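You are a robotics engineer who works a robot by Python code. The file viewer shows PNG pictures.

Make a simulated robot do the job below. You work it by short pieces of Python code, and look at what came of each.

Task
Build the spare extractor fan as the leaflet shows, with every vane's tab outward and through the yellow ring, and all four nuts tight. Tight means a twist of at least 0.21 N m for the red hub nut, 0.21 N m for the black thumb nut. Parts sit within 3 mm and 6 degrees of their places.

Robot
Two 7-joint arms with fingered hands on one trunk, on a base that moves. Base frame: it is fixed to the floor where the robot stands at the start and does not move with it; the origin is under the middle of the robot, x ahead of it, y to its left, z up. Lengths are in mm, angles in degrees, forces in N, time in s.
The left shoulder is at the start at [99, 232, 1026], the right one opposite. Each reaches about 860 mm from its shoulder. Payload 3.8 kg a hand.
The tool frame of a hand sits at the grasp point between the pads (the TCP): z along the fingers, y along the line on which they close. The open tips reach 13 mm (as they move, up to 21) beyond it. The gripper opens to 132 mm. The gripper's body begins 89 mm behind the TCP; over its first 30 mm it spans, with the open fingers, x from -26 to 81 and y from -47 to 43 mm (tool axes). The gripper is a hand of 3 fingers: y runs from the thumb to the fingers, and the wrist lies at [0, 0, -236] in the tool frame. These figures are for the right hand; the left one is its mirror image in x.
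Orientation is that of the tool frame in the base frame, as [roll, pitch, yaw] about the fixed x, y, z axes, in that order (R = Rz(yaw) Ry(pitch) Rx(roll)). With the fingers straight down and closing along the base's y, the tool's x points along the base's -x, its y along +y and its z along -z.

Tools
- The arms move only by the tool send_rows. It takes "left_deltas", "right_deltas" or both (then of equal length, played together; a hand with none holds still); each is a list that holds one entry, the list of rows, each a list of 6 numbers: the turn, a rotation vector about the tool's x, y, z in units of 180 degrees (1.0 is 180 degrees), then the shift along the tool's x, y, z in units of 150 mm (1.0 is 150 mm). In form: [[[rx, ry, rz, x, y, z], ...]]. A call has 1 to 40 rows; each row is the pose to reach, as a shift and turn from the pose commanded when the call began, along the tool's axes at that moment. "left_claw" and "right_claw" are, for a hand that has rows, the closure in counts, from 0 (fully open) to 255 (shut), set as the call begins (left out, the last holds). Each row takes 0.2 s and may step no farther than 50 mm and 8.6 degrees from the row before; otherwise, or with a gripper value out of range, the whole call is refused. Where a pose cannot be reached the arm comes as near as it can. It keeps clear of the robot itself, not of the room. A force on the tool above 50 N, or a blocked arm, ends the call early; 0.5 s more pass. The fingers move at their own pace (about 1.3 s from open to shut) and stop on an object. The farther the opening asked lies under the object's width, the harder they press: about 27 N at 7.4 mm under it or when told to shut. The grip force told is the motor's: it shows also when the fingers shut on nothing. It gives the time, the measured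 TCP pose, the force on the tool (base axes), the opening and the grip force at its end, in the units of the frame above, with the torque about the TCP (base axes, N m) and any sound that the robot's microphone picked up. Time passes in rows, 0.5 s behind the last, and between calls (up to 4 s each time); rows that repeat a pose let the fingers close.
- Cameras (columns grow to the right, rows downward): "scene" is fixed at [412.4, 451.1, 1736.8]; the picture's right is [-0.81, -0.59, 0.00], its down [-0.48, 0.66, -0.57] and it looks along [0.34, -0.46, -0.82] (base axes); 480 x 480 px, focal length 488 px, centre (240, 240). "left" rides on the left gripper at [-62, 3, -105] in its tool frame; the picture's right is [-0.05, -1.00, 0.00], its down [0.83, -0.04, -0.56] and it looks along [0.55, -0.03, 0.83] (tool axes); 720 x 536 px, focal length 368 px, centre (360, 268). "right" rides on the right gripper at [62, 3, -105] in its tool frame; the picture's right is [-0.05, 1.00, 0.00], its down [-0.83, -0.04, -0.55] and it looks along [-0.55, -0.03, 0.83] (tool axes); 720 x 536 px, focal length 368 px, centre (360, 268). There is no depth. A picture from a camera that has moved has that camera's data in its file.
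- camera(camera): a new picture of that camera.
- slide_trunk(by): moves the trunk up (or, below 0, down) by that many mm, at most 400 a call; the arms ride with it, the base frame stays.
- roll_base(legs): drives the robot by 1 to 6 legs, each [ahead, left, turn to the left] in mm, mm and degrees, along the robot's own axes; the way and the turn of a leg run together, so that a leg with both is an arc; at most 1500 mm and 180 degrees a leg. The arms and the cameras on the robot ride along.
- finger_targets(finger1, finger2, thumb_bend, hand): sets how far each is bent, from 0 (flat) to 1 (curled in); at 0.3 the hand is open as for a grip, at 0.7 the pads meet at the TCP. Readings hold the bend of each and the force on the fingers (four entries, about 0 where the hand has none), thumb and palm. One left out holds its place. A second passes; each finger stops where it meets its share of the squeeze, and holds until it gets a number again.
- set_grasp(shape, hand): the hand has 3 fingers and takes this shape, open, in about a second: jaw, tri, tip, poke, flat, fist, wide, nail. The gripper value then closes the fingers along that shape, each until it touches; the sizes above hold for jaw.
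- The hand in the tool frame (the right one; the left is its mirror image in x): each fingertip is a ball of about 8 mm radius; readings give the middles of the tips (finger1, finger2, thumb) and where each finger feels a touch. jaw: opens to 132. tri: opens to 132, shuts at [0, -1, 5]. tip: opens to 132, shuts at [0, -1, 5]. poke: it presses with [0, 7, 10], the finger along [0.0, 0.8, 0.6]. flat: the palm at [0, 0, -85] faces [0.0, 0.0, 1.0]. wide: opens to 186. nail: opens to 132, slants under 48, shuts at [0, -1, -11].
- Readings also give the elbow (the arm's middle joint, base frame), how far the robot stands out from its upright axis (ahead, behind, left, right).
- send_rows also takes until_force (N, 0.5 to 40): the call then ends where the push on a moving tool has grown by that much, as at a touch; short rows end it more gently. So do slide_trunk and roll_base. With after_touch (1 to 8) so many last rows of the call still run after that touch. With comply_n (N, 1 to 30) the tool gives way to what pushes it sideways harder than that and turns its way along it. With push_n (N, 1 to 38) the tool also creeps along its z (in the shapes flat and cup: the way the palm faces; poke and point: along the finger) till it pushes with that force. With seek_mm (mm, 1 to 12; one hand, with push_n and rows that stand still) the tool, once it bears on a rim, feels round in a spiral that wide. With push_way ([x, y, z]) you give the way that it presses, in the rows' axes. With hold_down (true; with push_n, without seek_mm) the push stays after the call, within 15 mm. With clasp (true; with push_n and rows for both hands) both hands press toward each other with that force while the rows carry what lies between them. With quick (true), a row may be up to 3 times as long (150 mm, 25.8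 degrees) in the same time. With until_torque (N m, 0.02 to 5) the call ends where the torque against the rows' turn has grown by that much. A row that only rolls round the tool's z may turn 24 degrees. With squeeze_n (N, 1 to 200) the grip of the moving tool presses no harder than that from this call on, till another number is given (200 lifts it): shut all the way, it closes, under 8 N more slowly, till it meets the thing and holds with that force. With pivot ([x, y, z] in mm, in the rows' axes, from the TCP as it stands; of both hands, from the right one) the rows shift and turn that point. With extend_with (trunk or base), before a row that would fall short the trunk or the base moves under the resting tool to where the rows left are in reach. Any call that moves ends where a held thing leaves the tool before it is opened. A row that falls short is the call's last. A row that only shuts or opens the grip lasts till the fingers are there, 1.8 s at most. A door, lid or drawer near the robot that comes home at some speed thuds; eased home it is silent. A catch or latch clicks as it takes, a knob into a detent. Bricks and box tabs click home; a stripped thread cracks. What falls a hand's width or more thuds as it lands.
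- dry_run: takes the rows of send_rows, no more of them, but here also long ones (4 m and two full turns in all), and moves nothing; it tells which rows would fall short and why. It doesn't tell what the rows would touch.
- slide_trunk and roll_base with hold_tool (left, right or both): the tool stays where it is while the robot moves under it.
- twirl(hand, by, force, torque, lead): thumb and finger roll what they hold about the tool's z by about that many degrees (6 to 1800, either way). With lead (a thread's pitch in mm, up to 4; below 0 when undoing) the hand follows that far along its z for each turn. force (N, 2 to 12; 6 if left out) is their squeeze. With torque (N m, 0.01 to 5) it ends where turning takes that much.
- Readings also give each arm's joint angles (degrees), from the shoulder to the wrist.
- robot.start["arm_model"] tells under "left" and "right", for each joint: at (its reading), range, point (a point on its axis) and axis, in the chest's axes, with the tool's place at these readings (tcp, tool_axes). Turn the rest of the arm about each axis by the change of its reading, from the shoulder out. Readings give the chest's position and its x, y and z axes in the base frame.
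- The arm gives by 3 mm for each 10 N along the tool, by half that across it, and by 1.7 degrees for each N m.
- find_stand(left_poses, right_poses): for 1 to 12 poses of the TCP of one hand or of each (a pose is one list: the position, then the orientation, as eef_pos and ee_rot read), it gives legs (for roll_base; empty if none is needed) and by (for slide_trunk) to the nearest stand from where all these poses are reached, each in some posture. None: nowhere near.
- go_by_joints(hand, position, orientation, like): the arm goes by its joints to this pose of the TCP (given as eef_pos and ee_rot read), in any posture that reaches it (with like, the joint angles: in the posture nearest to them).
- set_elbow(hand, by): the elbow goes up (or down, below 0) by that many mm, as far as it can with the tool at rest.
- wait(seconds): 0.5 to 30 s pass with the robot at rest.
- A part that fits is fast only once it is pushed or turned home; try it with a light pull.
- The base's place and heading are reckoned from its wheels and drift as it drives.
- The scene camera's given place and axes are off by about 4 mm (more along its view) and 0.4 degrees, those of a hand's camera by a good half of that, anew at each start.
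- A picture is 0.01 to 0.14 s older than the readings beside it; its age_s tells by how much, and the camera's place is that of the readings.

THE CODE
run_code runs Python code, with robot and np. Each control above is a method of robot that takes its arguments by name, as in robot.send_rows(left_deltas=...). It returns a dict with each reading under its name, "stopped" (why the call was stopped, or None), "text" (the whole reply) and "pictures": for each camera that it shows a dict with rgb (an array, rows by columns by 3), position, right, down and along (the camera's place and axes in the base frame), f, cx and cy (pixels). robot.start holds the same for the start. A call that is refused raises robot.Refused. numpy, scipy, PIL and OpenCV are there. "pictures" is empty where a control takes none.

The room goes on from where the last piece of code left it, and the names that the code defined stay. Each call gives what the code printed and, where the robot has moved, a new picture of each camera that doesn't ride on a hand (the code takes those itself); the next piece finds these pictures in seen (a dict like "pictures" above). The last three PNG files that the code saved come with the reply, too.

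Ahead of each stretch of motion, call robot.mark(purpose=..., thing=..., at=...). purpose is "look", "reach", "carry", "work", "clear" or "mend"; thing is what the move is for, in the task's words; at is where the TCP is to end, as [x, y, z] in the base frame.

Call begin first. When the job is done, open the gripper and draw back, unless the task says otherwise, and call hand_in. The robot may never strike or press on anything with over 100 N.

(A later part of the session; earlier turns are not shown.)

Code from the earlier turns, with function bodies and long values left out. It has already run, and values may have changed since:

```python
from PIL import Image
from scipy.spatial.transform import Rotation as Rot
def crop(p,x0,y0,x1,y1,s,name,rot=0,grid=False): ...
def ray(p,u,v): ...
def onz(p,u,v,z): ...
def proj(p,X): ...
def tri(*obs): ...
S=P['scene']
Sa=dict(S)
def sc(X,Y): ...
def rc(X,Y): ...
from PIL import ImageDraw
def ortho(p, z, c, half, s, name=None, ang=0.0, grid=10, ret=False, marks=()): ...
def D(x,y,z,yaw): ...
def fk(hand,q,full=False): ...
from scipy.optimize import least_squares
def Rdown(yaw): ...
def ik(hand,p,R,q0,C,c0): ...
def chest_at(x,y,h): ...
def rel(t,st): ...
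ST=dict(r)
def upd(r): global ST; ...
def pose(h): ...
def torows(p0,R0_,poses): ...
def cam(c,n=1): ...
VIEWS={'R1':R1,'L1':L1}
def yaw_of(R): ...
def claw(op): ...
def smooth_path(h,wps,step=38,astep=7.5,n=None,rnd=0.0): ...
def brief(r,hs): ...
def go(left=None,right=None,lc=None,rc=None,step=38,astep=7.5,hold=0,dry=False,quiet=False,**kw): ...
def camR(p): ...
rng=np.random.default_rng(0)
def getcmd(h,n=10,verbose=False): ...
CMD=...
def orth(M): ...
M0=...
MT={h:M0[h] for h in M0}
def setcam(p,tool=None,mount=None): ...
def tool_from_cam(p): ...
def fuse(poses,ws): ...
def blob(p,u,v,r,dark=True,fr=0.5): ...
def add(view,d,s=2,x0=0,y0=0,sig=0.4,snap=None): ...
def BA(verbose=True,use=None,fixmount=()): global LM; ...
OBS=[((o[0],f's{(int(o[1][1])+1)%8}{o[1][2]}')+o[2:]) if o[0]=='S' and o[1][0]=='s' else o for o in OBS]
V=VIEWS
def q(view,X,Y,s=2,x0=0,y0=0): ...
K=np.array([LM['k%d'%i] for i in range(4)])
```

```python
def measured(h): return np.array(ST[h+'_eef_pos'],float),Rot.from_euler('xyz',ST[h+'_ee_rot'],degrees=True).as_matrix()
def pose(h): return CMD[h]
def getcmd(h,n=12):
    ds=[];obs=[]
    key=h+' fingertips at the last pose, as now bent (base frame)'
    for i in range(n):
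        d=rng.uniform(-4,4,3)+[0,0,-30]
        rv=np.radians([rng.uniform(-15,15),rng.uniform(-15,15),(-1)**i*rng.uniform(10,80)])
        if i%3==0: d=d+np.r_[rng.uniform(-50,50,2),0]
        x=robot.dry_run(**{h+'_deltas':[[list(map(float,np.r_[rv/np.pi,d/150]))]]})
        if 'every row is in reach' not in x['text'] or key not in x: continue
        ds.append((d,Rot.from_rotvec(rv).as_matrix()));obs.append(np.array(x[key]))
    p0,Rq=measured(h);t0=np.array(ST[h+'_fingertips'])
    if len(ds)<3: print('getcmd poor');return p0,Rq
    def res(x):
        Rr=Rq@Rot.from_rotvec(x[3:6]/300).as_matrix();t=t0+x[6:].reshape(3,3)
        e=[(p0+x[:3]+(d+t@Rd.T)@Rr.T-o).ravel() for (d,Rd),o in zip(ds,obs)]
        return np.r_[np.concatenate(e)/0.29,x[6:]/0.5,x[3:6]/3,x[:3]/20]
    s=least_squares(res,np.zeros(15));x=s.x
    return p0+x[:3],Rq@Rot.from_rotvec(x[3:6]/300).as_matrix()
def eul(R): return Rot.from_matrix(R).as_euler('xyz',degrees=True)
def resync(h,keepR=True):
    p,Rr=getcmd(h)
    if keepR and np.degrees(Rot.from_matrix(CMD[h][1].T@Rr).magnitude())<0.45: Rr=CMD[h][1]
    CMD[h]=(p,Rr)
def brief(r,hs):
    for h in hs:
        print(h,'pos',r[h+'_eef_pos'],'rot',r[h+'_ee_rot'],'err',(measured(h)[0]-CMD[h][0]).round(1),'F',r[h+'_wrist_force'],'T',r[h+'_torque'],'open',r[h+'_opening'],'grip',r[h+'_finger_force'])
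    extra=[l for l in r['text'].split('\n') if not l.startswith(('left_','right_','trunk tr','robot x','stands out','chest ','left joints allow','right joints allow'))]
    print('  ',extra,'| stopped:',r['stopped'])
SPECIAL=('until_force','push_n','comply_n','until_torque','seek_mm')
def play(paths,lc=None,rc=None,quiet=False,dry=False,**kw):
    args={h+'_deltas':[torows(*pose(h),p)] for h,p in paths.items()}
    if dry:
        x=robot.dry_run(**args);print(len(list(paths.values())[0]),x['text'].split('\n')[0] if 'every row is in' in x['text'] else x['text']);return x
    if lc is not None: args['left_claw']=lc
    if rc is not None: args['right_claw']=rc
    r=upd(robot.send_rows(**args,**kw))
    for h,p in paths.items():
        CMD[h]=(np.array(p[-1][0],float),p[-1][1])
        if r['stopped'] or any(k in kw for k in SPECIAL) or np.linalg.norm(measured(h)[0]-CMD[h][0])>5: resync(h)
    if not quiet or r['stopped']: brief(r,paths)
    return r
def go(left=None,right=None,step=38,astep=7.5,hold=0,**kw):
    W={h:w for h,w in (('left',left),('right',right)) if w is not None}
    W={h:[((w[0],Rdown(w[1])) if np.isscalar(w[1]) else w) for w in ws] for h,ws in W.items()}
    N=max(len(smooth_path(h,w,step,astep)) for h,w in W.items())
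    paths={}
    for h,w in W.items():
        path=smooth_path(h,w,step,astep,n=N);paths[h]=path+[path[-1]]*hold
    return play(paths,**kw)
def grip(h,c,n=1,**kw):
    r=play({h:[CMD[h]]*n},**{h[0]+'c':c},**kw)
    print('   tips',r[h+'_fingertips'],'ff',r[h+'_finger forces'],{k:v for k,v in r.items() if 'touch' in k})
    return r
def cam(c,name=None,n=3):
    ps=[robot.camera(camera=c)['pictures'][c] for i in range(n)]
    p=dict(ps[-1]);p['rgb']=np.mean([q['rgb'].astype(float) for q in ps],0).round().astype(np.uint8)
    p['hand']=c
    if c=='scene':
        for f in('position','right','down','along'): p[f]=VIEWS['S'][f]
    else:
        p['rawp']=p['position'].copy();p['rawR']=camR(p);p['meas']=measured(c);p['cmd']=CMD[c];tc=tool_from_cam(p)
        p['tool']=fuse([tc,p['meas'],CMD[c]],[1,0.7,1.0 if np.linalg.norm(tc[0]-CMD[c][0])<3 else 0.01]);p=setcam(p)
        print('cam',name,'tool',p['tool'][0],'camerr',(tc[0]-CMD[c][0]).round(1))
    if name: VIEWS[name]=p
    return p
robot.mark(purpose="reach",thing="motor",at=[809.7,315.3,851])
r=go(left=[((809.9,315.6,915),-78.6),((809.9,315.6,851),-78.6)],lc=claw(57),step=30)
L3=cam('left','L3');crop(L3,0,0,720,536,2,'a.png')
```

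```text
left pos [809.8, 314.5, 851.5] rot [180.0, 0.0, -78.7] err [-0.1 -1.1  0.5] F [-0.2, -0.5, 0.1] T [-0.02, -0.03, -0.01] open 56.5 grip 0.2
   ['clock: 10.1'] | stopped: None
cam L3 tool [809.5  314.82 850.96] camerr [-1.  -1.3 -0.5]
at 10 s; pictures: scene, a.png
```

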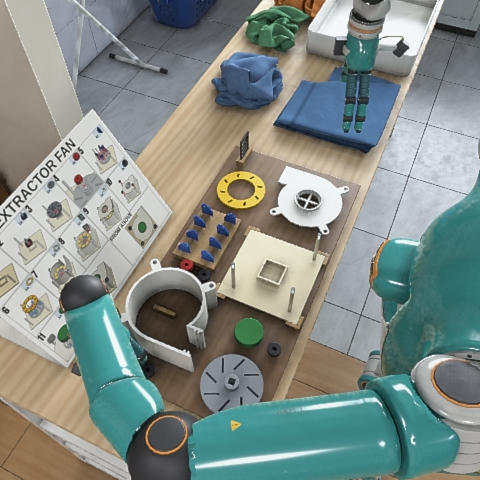

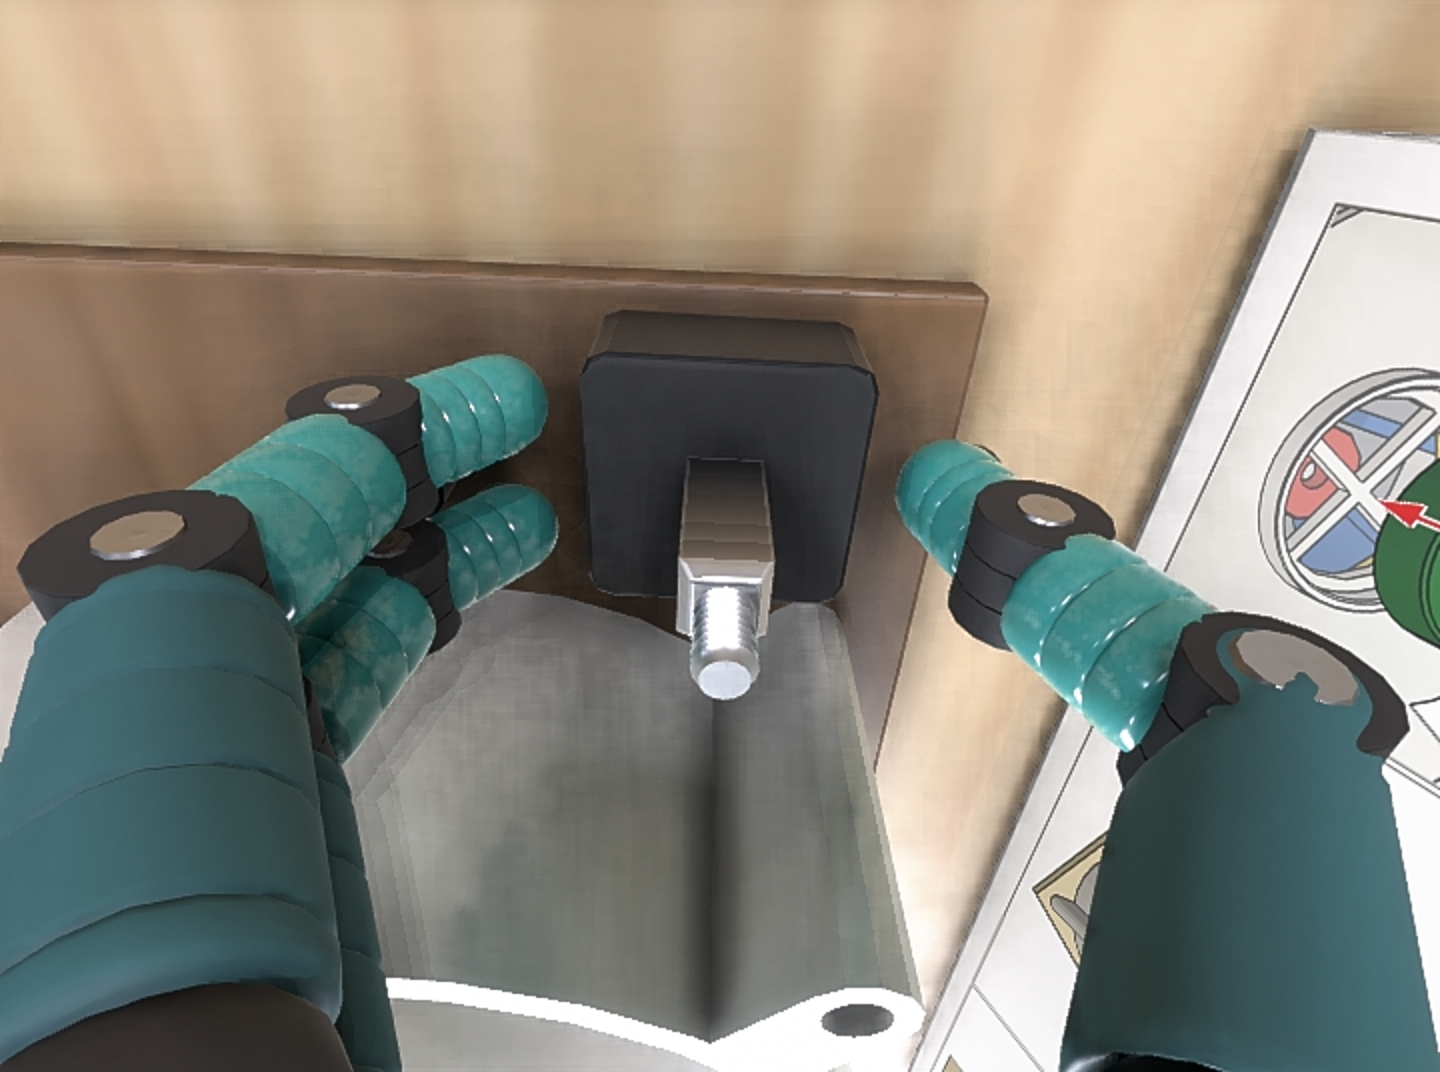

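```python
add('L3',dict(mtip=(726,679),m0=(581,352),m1=(881,367),m2=(843,602),m3=(590,592)),sig=0.6)
add('L3',dict(h3=(857,1020)),sig=0.7)
add('L2',dict(m0=(192,150),m1=(893,196),m2=(800,895),m3=(168,855)),9,320,65,0.5)
add('L3',dict(tc=(989,298)),sig=0.8);add('L2',dict(tc=(900,151)),sig=0.8)
BA()
for k in ('mtip','m0','m1','m2','m3','h3','tc'): print(k,LM[k])
def totool(p,X):
    # in the tool frame implied by the (adjusted) camera pose of view p
    mp,mR=MT[p['hand']];Rr=camR(p)@mR.T;t=p['position']-Rr@mp
    return (np.asarray(X)-t)@Rr
print(totool(V['L3'],[LM[k] for k in ('mtip','m0','m1','m2','m3')]))
def overlay(p,polys,name,box=(0,0,720,536),s=2,pts=(),rot=0):
    x0,y0,x1,y1=box
    im=Image.fromarray(p['rgb'][y0:y1,x0:x1]).resize((int((x1-x0)*s),int((y1-y0)*s)),Image.BICUBIC);d=ImageDraw.Draw(im)
    cols=[(255,0,0),(0,255,0),(255,0,255),(0,255,255),(255,128,0)]
    for i,P_ in enumerate(polys):
        c=cols[0]
        if isinstance(P_,tuple): P_,ci=P_;c=cols[ci]
        uv=(proj(p,P_)-[x0,y0])*s;d.line([tuple(a) for a in uv],fill=c,width=1)
    for X in pts:
        u,v=(proj(p,X)-[x0,y0])*s;d.line([u-5,v,u+5,v],fill=cols[2]);d.line([u,v-5,u,v+5],fill=cols[2])
    g=10 if s>=4 else 50
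    for x in range((x0//g+1)*g,x1,g): X=(x-x0)*s; d.line([X,0,X,8],fill=(255,0,0)); d.text((X+2,8),str(x),fill=(255,0,0))
    for y in range((y0//g+1)*g,y1,g): Y=(y-y0)*s; d.line([0,Y,8,Y],fill=(255,0,0)); d.text((10,Y-5),str(y),fill=(255,0,0))
    if rot: im=im.rotate(rot,expand=True)
    im.save(name)
def toolcam(p):
    return setcam(p,(np.zeros(3),np.eye(3)))
def ball(pc,c,r=8):
    d=np.array(c)-pc['position'];d/=np.linalg.norm(d);a=np.cross(d,[0,1,0]);a/=np.linalg.norm(a);b=np.cross(d,a);t=np.linspace(0,2*np.pi,40)
    return np.array(c)+r*(np.outer(np.cos(t),a)+np.outer(np.sin(t),b))
pc=toolcam(V['L3']);print(ST['left_fingertips'])
overlay(pc,[ball(pc,c) for c in ST['left_fingertips']],'a.png',(180,140,540,360),4)
```

```text
L1 d [-0.09  0.12 -0.21 -0.   -0.02 -0.01] rms 0.22 []
L2 d [ 0.18  0.11  0.11  0.02 -0.03 -0.02] rms 0.22 []
L3 d [-0.05 -0.15  0.01 -0.02  0.02  0.03] rms 0.24 []
R1 d [ 0.33 -0.2  -0.01 -0.02  0.01 -0.01] rms 0.27 []
R2 d [-0.37  0.1   0.08  0.02  0.03  0.06] rms 0.25 []
S d [-1.02  4.12  6.54  0.18 -0.18  0.29] rms 0.23 []
mount [ 1.62  0.14  1.06  0.07  0.07  0.07 -0.53  0.43 -0.79  0.12  0.34 -0.17] 
+- [0.9  0.94 1.59 0.15 0.15 0.14 1.47 1.52 1.59 0.17 0.17 0.16]
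mtip [809.67 315.57 894.64]
m0 [784.17 332.7  852.51]
m1 [826.42 341.42 853.09]
m2 [835.9  298.48 852.14]
m3 [792.23 289.95 852.54]
h3 [839.05 272.59 908.66]
tc [846.31 350.23 831.11]
[[ -0.85  -0.42 -43.67]
 [-22.67  21.23  -1.55]
 [-22.88 -21.91  -2.11]
 [ 21.09 -22.74  -1.16]
 [ 20.84  21.75  -1.58]]
[[-12.4, 36.8, 6.4], [12.6, 37.4, 6.2], [0.5, -38.4, 4.3]]
at 10 s; pictures: a.png
```

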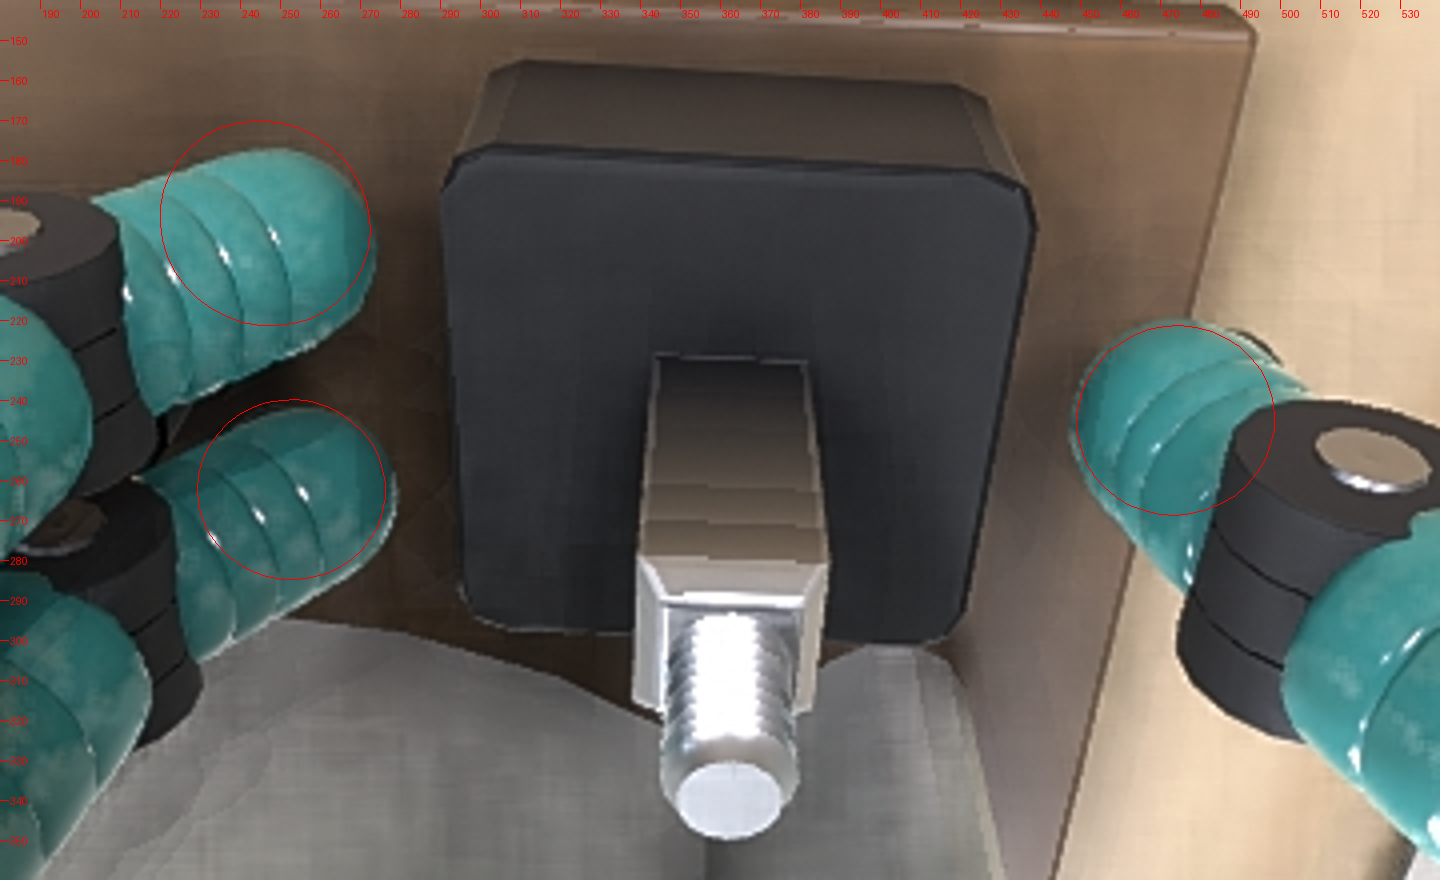

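```python
p,Rr=CMD['left']
r=play({'left':[(p+[0,0,1.5],Rr)]*3},lc=255,squeeze_n=20)
print(r['left_fingertips'],r['left_finger forces'],[l for l in r['text'].split('\n') if 'touch' in l])
if 38<r['left_opening']<47:
    robot.mark(purpose="carry",thing="motor",at=[683.3,-22.6,858])
    r=go(left=[((808,315,935),-78.6),((795,280,965),-78.6),((700,15,965),-77.7),((683.5,-22.3,935),-77.7),((683.5,-22.3,872),-77.7)])
    L4=cam('left','L4');crop(L4,0,0,720,536,2,'a.png')
```

```text
left pos [810.8, 314.7, 852.6] rot [180.0, 0.0, -78.7] err [ 0.9 -0.9  0.1] F [0.4, -0.1, 1.1] T [-0.01, 0.02, 0.01] open 40.0 grip 20.2
   ['clock: 11.2'] | stopped: None
[[-12.5, 27.9, 4.8], [12.2, 28.8, 4.7], [0.1, -27.8, 3.8]] [3.4, 3.4, 0.0, 0.0, 6.7, 0.0] ['left_touch: [[-10.2, 22.4, 4.8], [11.0, 21.7, 5.5], [-0.3, -22.8, 3.3]]']
left pos [684.5, -22.0, 872.4] rot [179.9, -0.2, -78.1] err [1.  0.3 0.4] F [-0.2, 0.0, -1.4] T [-0.03, -0.01, 0.0] open 39.2 grip 19.8
   ['clock: 14.8'] | stopped: None
cam L4 tool [683.98 -21.84 872.42] camerr [0.6 1.  0.9]
at 15 s; pictures: scene, a.png
```

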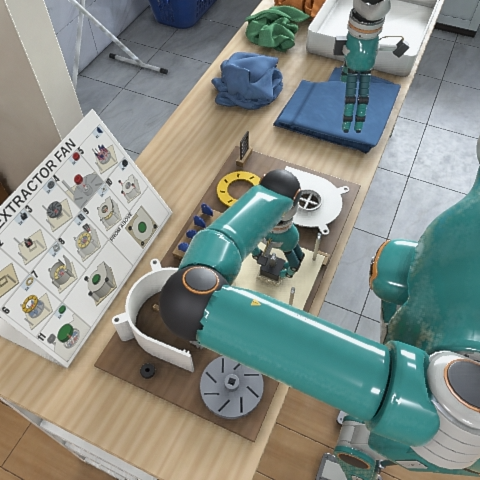

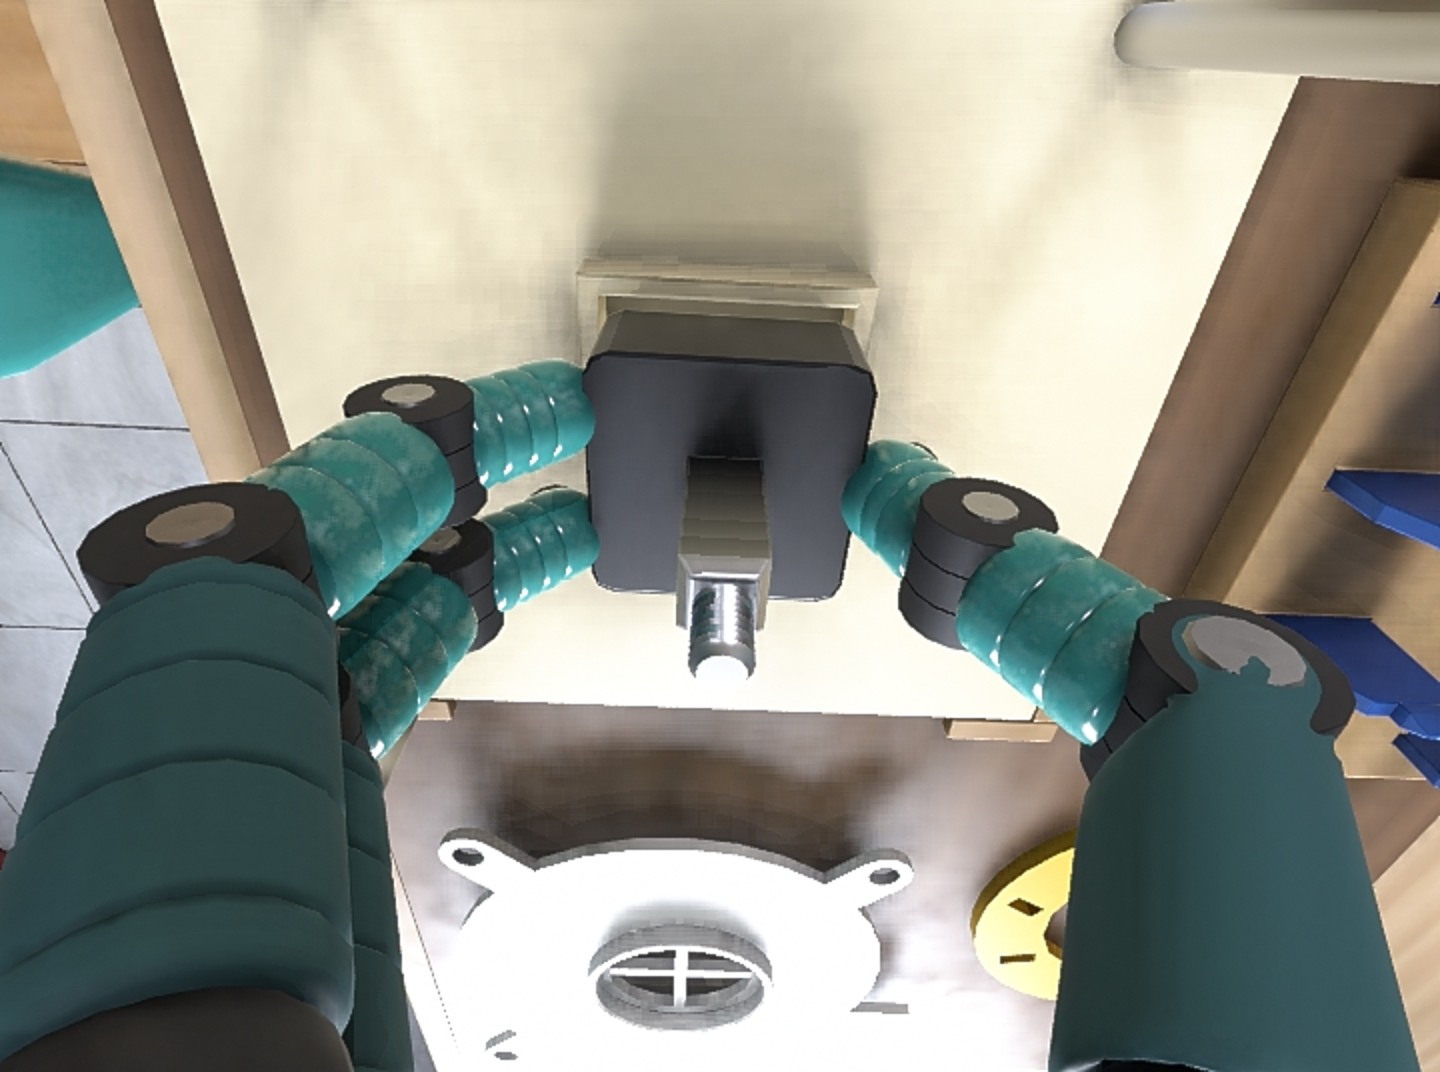

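```python
add('L4',dict(covB=(468,855),covC=(883,876),cross=(680,971)),sig=0.6)
add('L4',dict(r5=(1026,907),r4=(1017,959)),sig=0.4,snap=10)
BA()
def sq(c,w,z,ang,h=None):
    h=h or w;a=np.radians(ang);R2=np.array([[np.cos(a),-np.sin(a)],[np.sin(a),np.cos(a)]])
    P_=np.array([[1,1],[-1,1],[-1,-1],[1,-1],[1,1]])*[w/2,h/2]@R2.T+np.array(c[:2]);return np.c_[P_,np.full(5,z)]
def circ(c,r,z,n=64):
    t=np.linspace(0,2*np.pi,n+1);return np.c_[c[0]+r*np.cos(t),c[1]+r*np.sin(t),np.full(n+1,z)]
p=V['L4']
mc=np.array([onz(p,u/2,v/2,872.4+0.5) for u,v in ((581,351),(880,366),(840,602),(595,592))]);print(mc,mc.mean(0),np.linalg.norm(mc-np.roll(mc,1,0),axis=1))
overlay(p,[sq((683.5,-22.8),52.5,844.7,12.2),sq((683.5,-22.8),45,844.7,12.2),(sq(mc.mean(0),44,872.9,12.3),1),(sq(mc.mean(0),44,852.9,12.3),1)],'a.png',(270,115,460,315),7)
crop(p,270,115,460,215,8,'b.png',grid=10)
```

```text
L1 d [-0.26  0.12 -0.11 -0.   -0.01 -0.07] rms 0.23 []
L2 d [ 0.36 -0.27 -0.1   0.05 -0.08 -0.03] rms 0.3 [('covC', array([ 1.51, -0.12]))]
L3 d [-0.03 -0.17 -0.19 -0.01  0.01  0.03] rms 0.22 []
L4 d [-0.09  0.69  0.28 -0.02  0.08  0.09] rms 9.67 [('r5', array([32.08, -0.17]))]
R1 d [ 0.49 -0.16  0.18  0.03 -0.01 -0.06] rms 0.62 [('r4', array([-1.9 ,  1.32])), ('r5', array([-3.52, -1.24])), ('p1', array([ 1.52, -0.21])), ('cross', array([ 1.27, -0.2 ]))]
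R2 d [-0.43 -0.15 -0.07 -0.02  0.01  0.15] rms 0.59 [('r4', array([1.05, 2.21]))]
S d [-6.01  8.4   5.78 -0.06 -0.49  0.27] rms 0.7 [('r4', array([ 1.9 , -3.05])), ('r5', array([ 3.32, -2.79])), ('covC', array([-0.98,  0.88])), ('cross', array([-0.74,  1.2 ]))]
mount [ 1.33 -1.14  1.5   0.2   0.11 -0.09 -0.03 -1.44 -1.26 -0.    0.29 -0.36] 
+- [0.83 0.9  1.65 0.15 0.14 0.13 1.37 1.46 1.64 0.16 0.16 0.16]
[[659.43  -2.94 872.9 ]
 [701.76   6.38 872.9 ]
 [711.59 -36.4  872.9 ]
 [669.01 -45.82 872.9 ]] [685.45 -19.7  872.9 ] [43.93 43.35 43.9  43.61]
at 15 s; pictures: a.png, b.png
```

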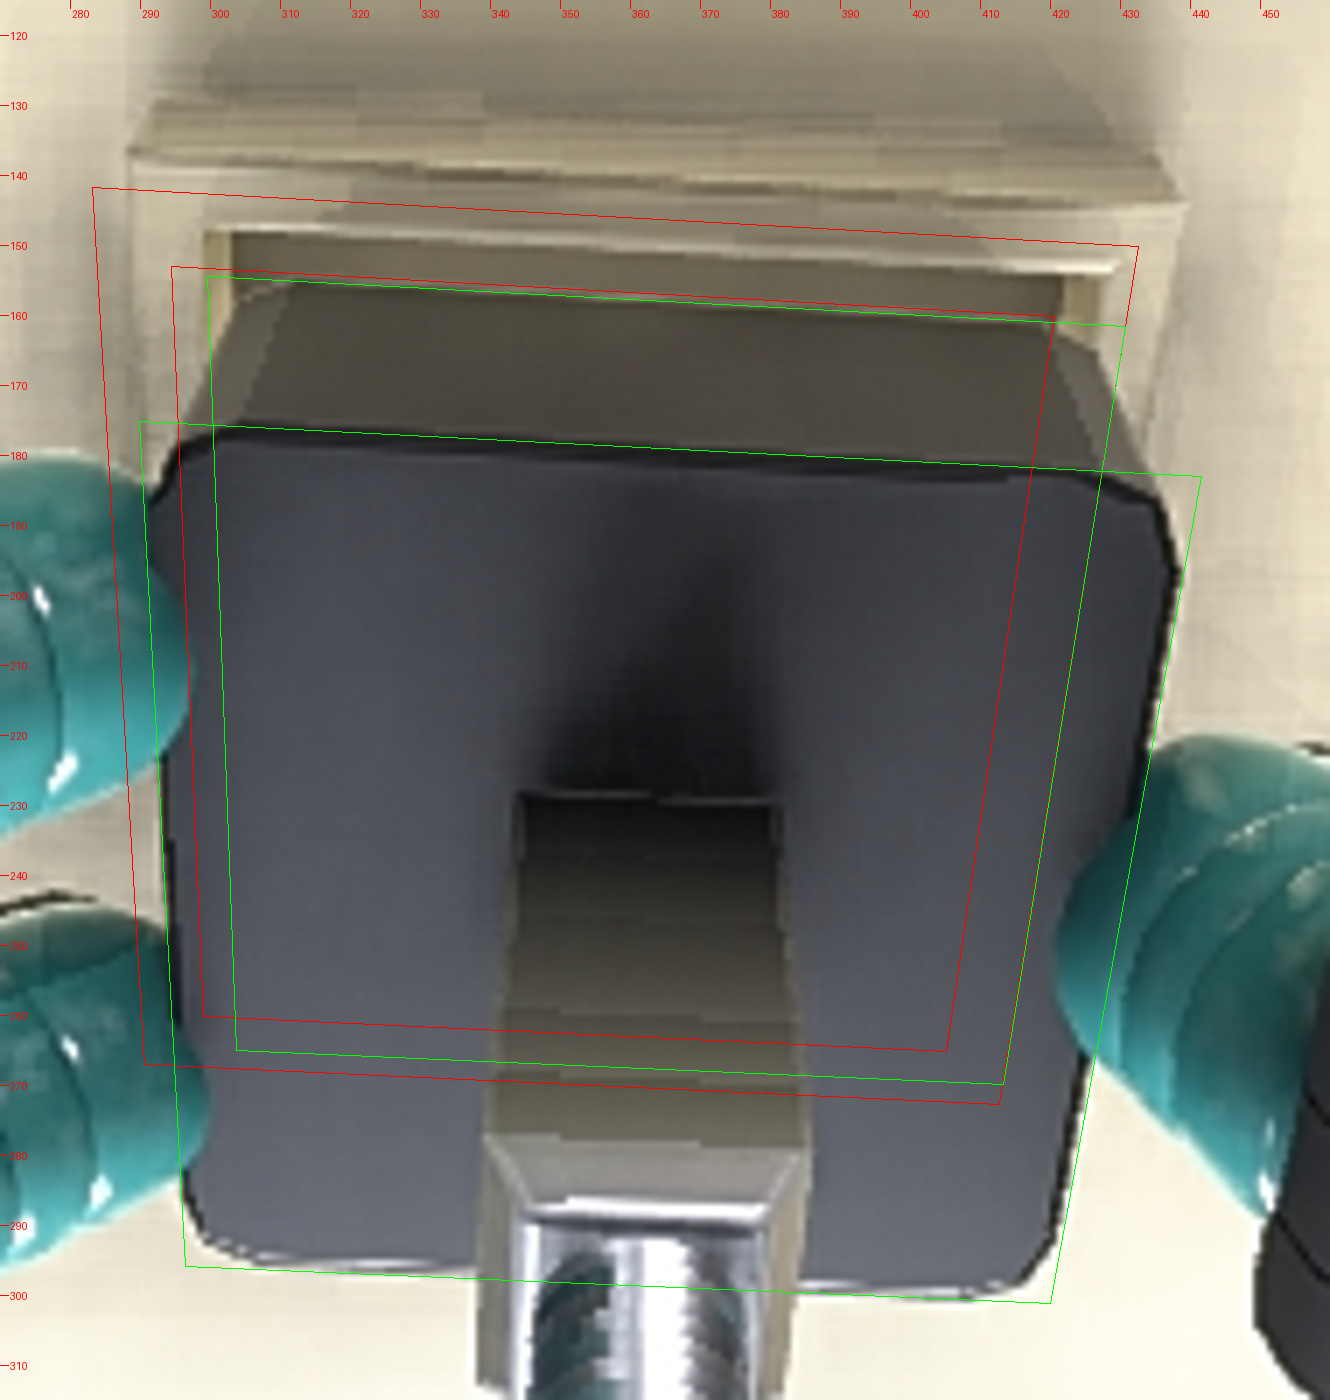

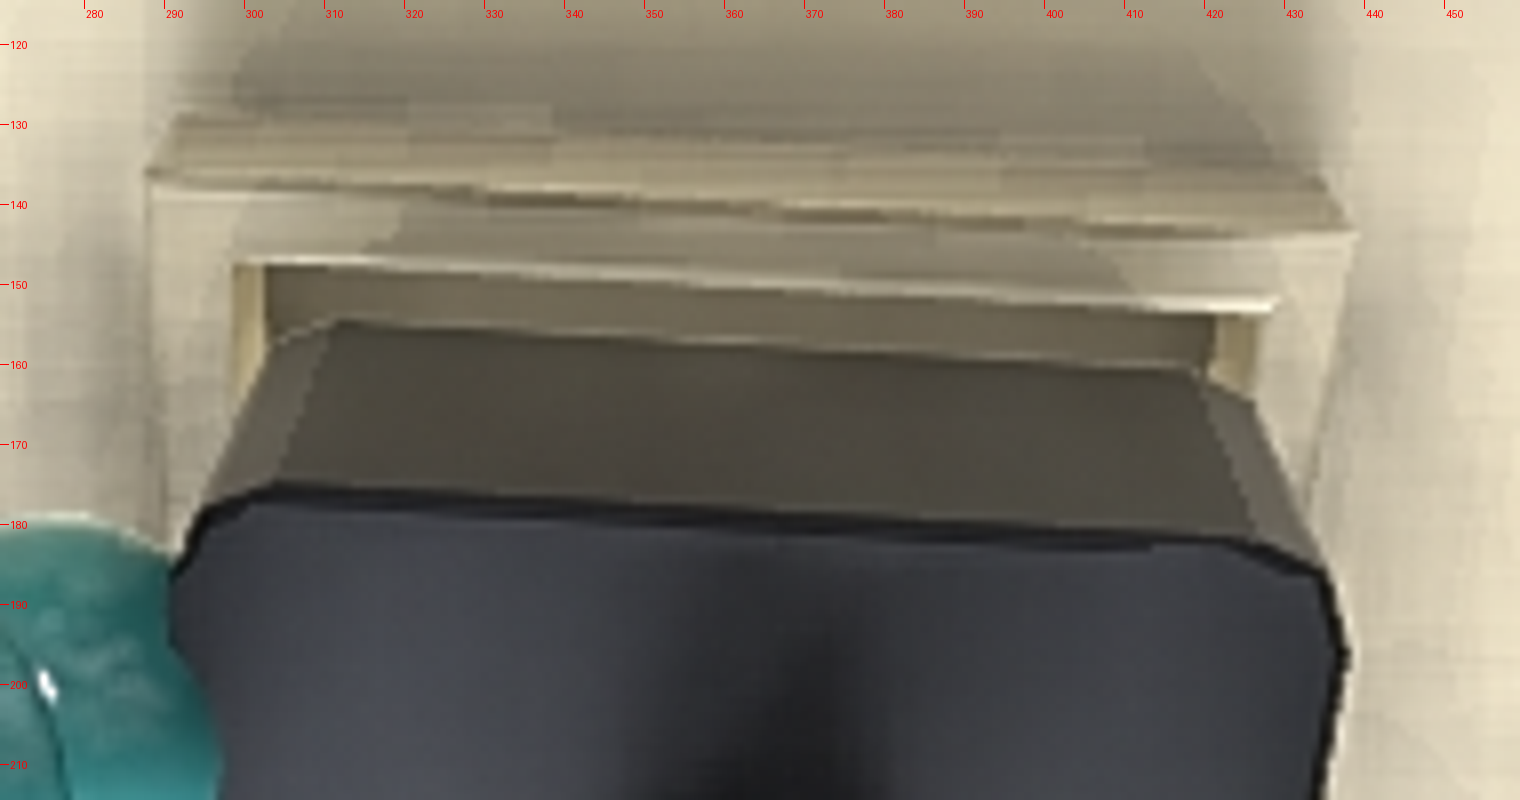

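```python
OBS=[((o[0],{'r5':'r4','r4':'r3'}[o[1]])+o[2:]) if o[0]=='L4' and o[1] in('r5','r4') else o for o in OBS]
add('L4',dict(k1=(146,173),k2=(1361,232)),8,270,115,0.4)
BA()
p=V['L4']
pk=np.array([onz(p,X/8+270,Y/8+115,844.7) for X,Y in ((146,173),(1361,232),(232,264),(1275,312))]);print(pk,np.linalg.norm(pk[0]-pk[1]),np.linalg.norm(pk[2]-pk[3]),np.degrees(np.arctan2(*(pk[1]-pk[0])[1::-1])),np.degrees(np.arctan2(*(pk[3]-pk[2])[1::-1])))
d=(pk[3]-pk[2])/np.linalg.norm(pk[3]-pk[2]);pcen=(pk[2]+pk[3])/2+np.array([d[1],-d[0],0])*np.linalg.norm(pk[2]-pk[3])/2;print('pocket',pcen)
tp=p['position']-camR(p)@MT['left'][1].T@MT['left'][0];print('tool',tp)
mc=np.array([onz(p,u/2,v/2,tp[2]+0.2) for u,v in ((581,351),(880,366),(840,602),(595,592))]);print(mc.mean(0),np.linalg.norm(mc-np.roll(mc,1,0),axis=1))
mb=np.array([onz(p,X/8+270,Y/8+115,tp[2]-19.8) for X,Y in ((340,322),(1182,369))]);print(mb,np.degrees(np.arctan2(*(mb[1]-mb[0])[1::-1])),mb.mean(0)+np.array([d[1],-d[0],0])*21.9)
for k in ('k0','k1','k2','k3','p1','p2','p3'): print(k,LM[k])
```

```text
L1 d [-0.09  0.08 -0.13  0.   -0.03 -0.03] rms 0.29 [('k2', array([ 1.17, -0.43]))]
L2 d [ 0.28  0.09  0.05  0.05 -0.03 -0.02] rms 0.22 []
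L3 d [-0.07 -0.14  0.02 -0.02  0.02  0.03] rms 0.24 []
L4 d [-0.11  0.01 -0.01 -0.04  0.    0.01] rms 0.16 []
R1 d [ 0.29 -0.14 -0.07 -0.01  0.01  0.  ] rms 0.27 []
R2 d [-0.3   0.08  0.12  0.03  0.03  0.04] rms 0.28 []
S d [-0.44  2.29  6.91  0.29 -0.15  0.33] rms 0.25 [('c1', array([ 0.42, -1.16]))]
mount [ 1.47  0.13  0.82  0.07  0.05  0.02 -0.75  0.56 -0.55  0.09  0.39 -0.15] 
+- [0.74 0.79 1.55 0.14 0.12 0.12 1.34 1.29 1.55 0.16 0.15 0.14]
[[652.51  -1.93 844.7 ]
 [704.34   9.51 844.7 ]
 [656.78  -4.81 844.7 ]
 [701.96   5.24 844.7 ]] 53.07480159596623 46.28716747835429 12.447163666767624 12.548230344590454
pocket [684.4  -22.37 844.7 ]
tool [683.87 -21.83 872.41]
[684.3  -21.5  872.61] [44.34 43.67 44.34 43.98]
[[662.24  -3.52 852.61]
 [696.99   3.84 852.61]] 11.959351521144825 [684.37 -21.21 852.61]
k0 [663.34 -54.76 844.91]
k1 [652.64  -1.66 845.61]
k2 [704.2   9.6 845. ]
k3 [714.56 -42.05 845.54]
p1 [ 630.16 -106.99  929.38]
p2 [605.28  31.17 929.57]
p3 [731.33  53.66 929.51]
at 15 s; pictures: none, as the robot has not moved
```

```python
def lower(h,dxy,dz,dyaw=0,first=4,stp=3.0,**kw):
    p,Rr=CMD[h];R2=Rot.from_euler('z',dyaw,degrees=True).as_matrix()@Rr;p2=p+[dxy[0],dxy[1],0]
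    zs=[first/2,first]+list(np.linspace(first,dz,int(np.ceil((dz-first)/stp))+1)[1:])
    return play({h:[(p2-[0,0,z],R2) for z in zs]},**kw)
r=lower('left',(0.15,-0.8),18,0.3,until_force=6)
print(CMD['left'][0],r['left_fingertips'],r['left_finger forces'])
L5=cam('left','L5');crop(L5,180,80,540,380,4,'a.png')
```

```text
left pos [682.9, -21.9, 858.8] rot [179.9, -0.3, -77.5] err [-0.4  1.   0.6] F [-1.1, 0.5, 0.3] T [-0.02, 0.02, 0.01] open 39.4 grip 20.4
   ['clock: 16.9', "stopped in row 7 (left hand): the force on the tool changed by as much as was asked; the commanded pose now lies on the row's line, as far along as the tool got"] | stopped: stopped in row 7 (left hand): the force on the tool changed by as much as was asked; the commanded pose now lies on the row's line, as far along as the tool got
[683.31 -22.86 858.19] [[-12.5, 27.9, 4.8], [13.0, 27.8, 5.1], [-0.3, -27.3, 4.0]] [9.3, 9.2, 0.0, 0.1, 18.7, 0.0]
cam L5 tool [682.74 -22.68 858.39] camerr [-1.2 -0.2  0.1]
at 17 s; pictures: scene, a.png
```

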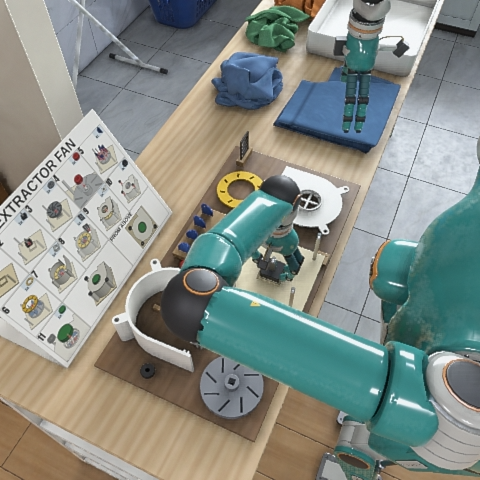

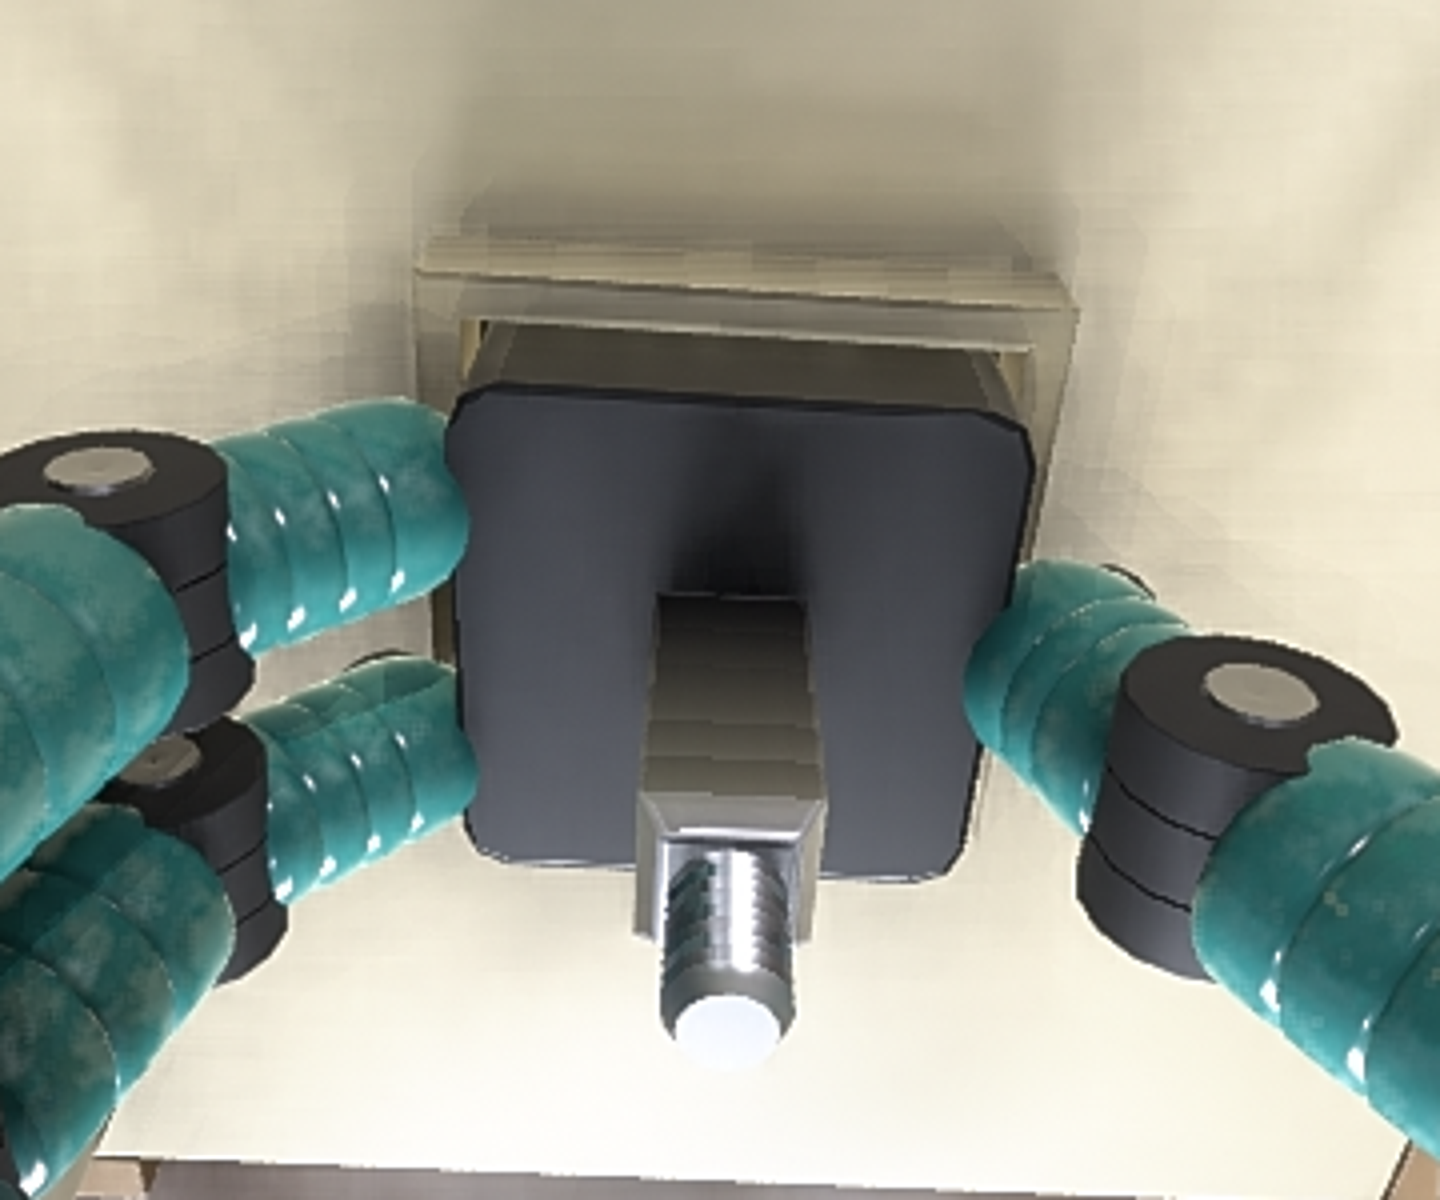

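```python
add('L1',dict(q0=(504,705),q1=(622,697),q2=(648,823),q3=(538,832)),8,170,5,0.4)
add('L2',dict(q3=(43,791),q0=(181,786),q1=(255,921),q2=(120,925)),7,0,65,0.4)
add('L5',dict(k1=(414,268),k2=(1081,311)),4,180,80,0.5)
BA(False)
Q=np.array([LM['q%d'%i] for i in range(4)]);print(Q,Q.mean(0),np.linalg.norm(Q-np.roll(Q,1,0),axis=1))
print([np.degrees(np.arctan2(*(Q[i]-Q[(i+1)%4])[1::-1]))%90 for i in range(4)])
Sl=np.array([[LM[f's{i}{e}'] for e in 'io'] for i in range(8)]);ic=Sl.mean((0,1));print(ic)
rel_=Sl-ic;print(np.linalg.norm(rel_[...,:2],axis=2).mean(0),[(np.degrees(np.arctan2(rel_[:,j,1],rel_[:,j,0]))+45*np.arange(8))%360 for j in (0,1)])
dd=Sl[:,1]-Sl[:,0];print(np.linalg.norm(dd,axis=1).mean(),((np.degrees(np.arctan2(dd[:,1],dd[:,0]))+45*np.arange(8)+180)%360-180))
robot.mark(purpose="clear",thing="motor",at=[683.3,-22.8,945])
p,Rr=CMD['left']
r=play({'left':[(p,Rr),(p,Rr)]+[(p+[0,0,z],Rr) for z in (8,28,55,78,88)]},lc=claw(54))
L6=cam('left','L6');crop(L6,0,0,720,536,2,'a.png')
```

```text
[[610.23 233.25 861.06]
 [613.7  221.14 860.91]
 [601.84 217.62 860.89]
 [598.11 229.37 860.58]] [605.97 225.35 860.86] [12.74 12.6  12.38 12.34]
[np.float64(15.993265315068754), np.float64(16.553839391967376), np.float64(17.596358535168577), np.float64(17.733081138521925)]
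[605.99 225.44 845.  ]
[28.88 54.15] [array([28.85, 29.19, 28.8 , 29.24, 29.19, 28.97, 29.28, 29.05]), array([10.95, 10.78, 10.75, 10.9 , 10.88, 10.84, 10.73, 10.71])]
28.206821252146977 [-7.41 -8.04 -7.83 -7.95 -7.68 -8.07 -8.2  -7.92]
left pos [684.2, -22.8, 946.5] rot [-180.0, -0.3, -77.5] err [0.9 0.1 0.3] F [0.1, 0.6, 0.3] T [0.05, -0.01, -0.02] open 53.6 grip 0.0
   ['clock: 19.6'] | stopped: None
cam L6 tool [682.66 -22.6  946.33] camerr [-2.4  0.6  0.2]
at 20 s; pictures: scene, a.png
```

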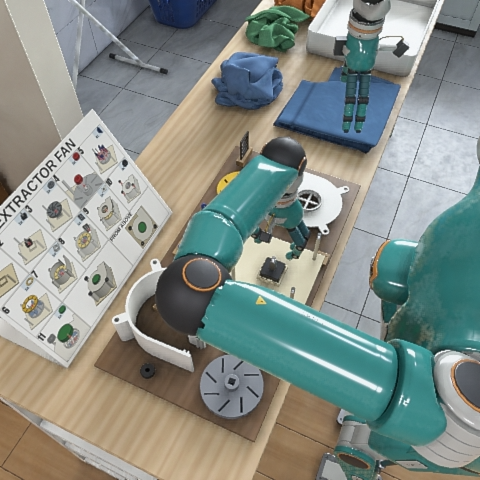

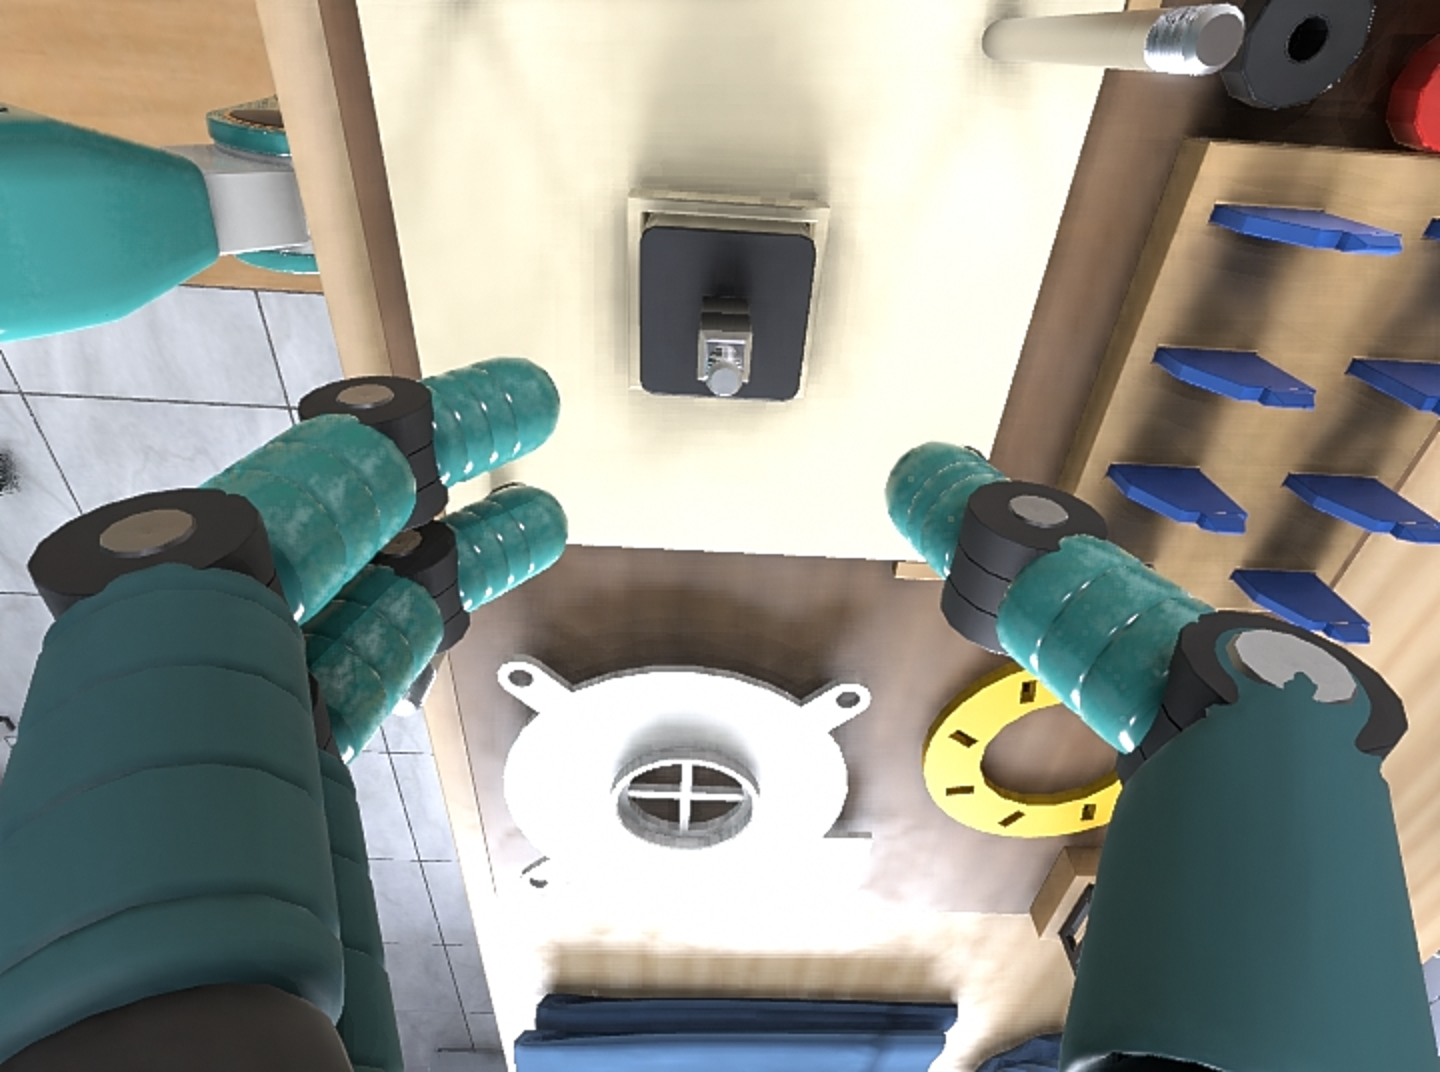

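```python
add('L6',dict(covB=(521,678),covC=(848,699),cross=(687,794),p3=(1217,39)),sig=0.6)
add('L6',dict(r5=(1028,691),r4=(963,738),r3=(960,790),r2=(1012,818),r1=(1088,812)),sig=0.4,snap=9)
add('L6',dict(n1=(1308,38)),sig=0.5,snap=15)
add('L6',dict(k1=(628,198),k2=(830,208)),sig=0.6)
BA()
p=V['L6']
mc=np.array([onz(p,u/2,v/2,857.3) for u,v in ((640,224),(817,234),(800,402),(640,395))]);print(mc.mean(0),np.linalg.norm(mc-np.roll(mc,1,0),axis=1))
print(onz(p,724/2,380/2,899.4))
c=mc.mean(0)
overlay(p,[sq((684.2,-22.2),53,845.2,12.3),(sq(c,44,857.3,12.3),1),(sq(c,12,857.3,12.3),1),(sq(c,12,882,12.3),1),(circ(c,3,899.4),2)],'a.png',(300,85,430,215),10)
```

```text
L1 d [-0.04  0.11 -0.02  0.01 -0.03 -0.04] rms 0.33 [('k2', array([1.86, 0.08]))]
L2 d [ 0.16  0.15  0.12  0.06 -0.   -0.02] rms 0.19 []
L3 d [-0.14 -0.19  0.02 -0.02  0.02  0.03] rms 0.24 []
L4 d [-0.42 -0.42 -0.16 -0.03  0.01 -0.01] rms 0.2 []
L5 d [ 0.29  0.28 -0.12 -0.    0.01  0.05] rms 0.35 []
L6 d [ 0.21  0.1   0.08 -0.02 -0.05 -0.01] rms 0.25 []
R1 d [ 0.29 -0.24 -0.07 -0.03  0.01 -0.01] rms 0.3 []
R2 d [-0.37  0.19  0.12  0.04  0.04  0.04] rms 0.28 []
S d [ 1.22  2.6   7.55  0.28 -0.05  0.28] rms 0.25 [('c1', array([ 0.38, -1.18]))]
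mount [ 1.48  0.14  0.83  0.01  0.03  0.07 -0.63  0.97 -0.54  0.13  0.37 -0.1 ] 
+- [0.68 0.75 1.54 0.12 0.11 0.11 1.26 1.21 1.53 0.15 0.15 0.13]
[683.8  -22.37 857.3 ] [44.93 43.73 44.66 44.94]
[683.54 -22.4  899.4 ]
at 20 s; pictures: a.png
```

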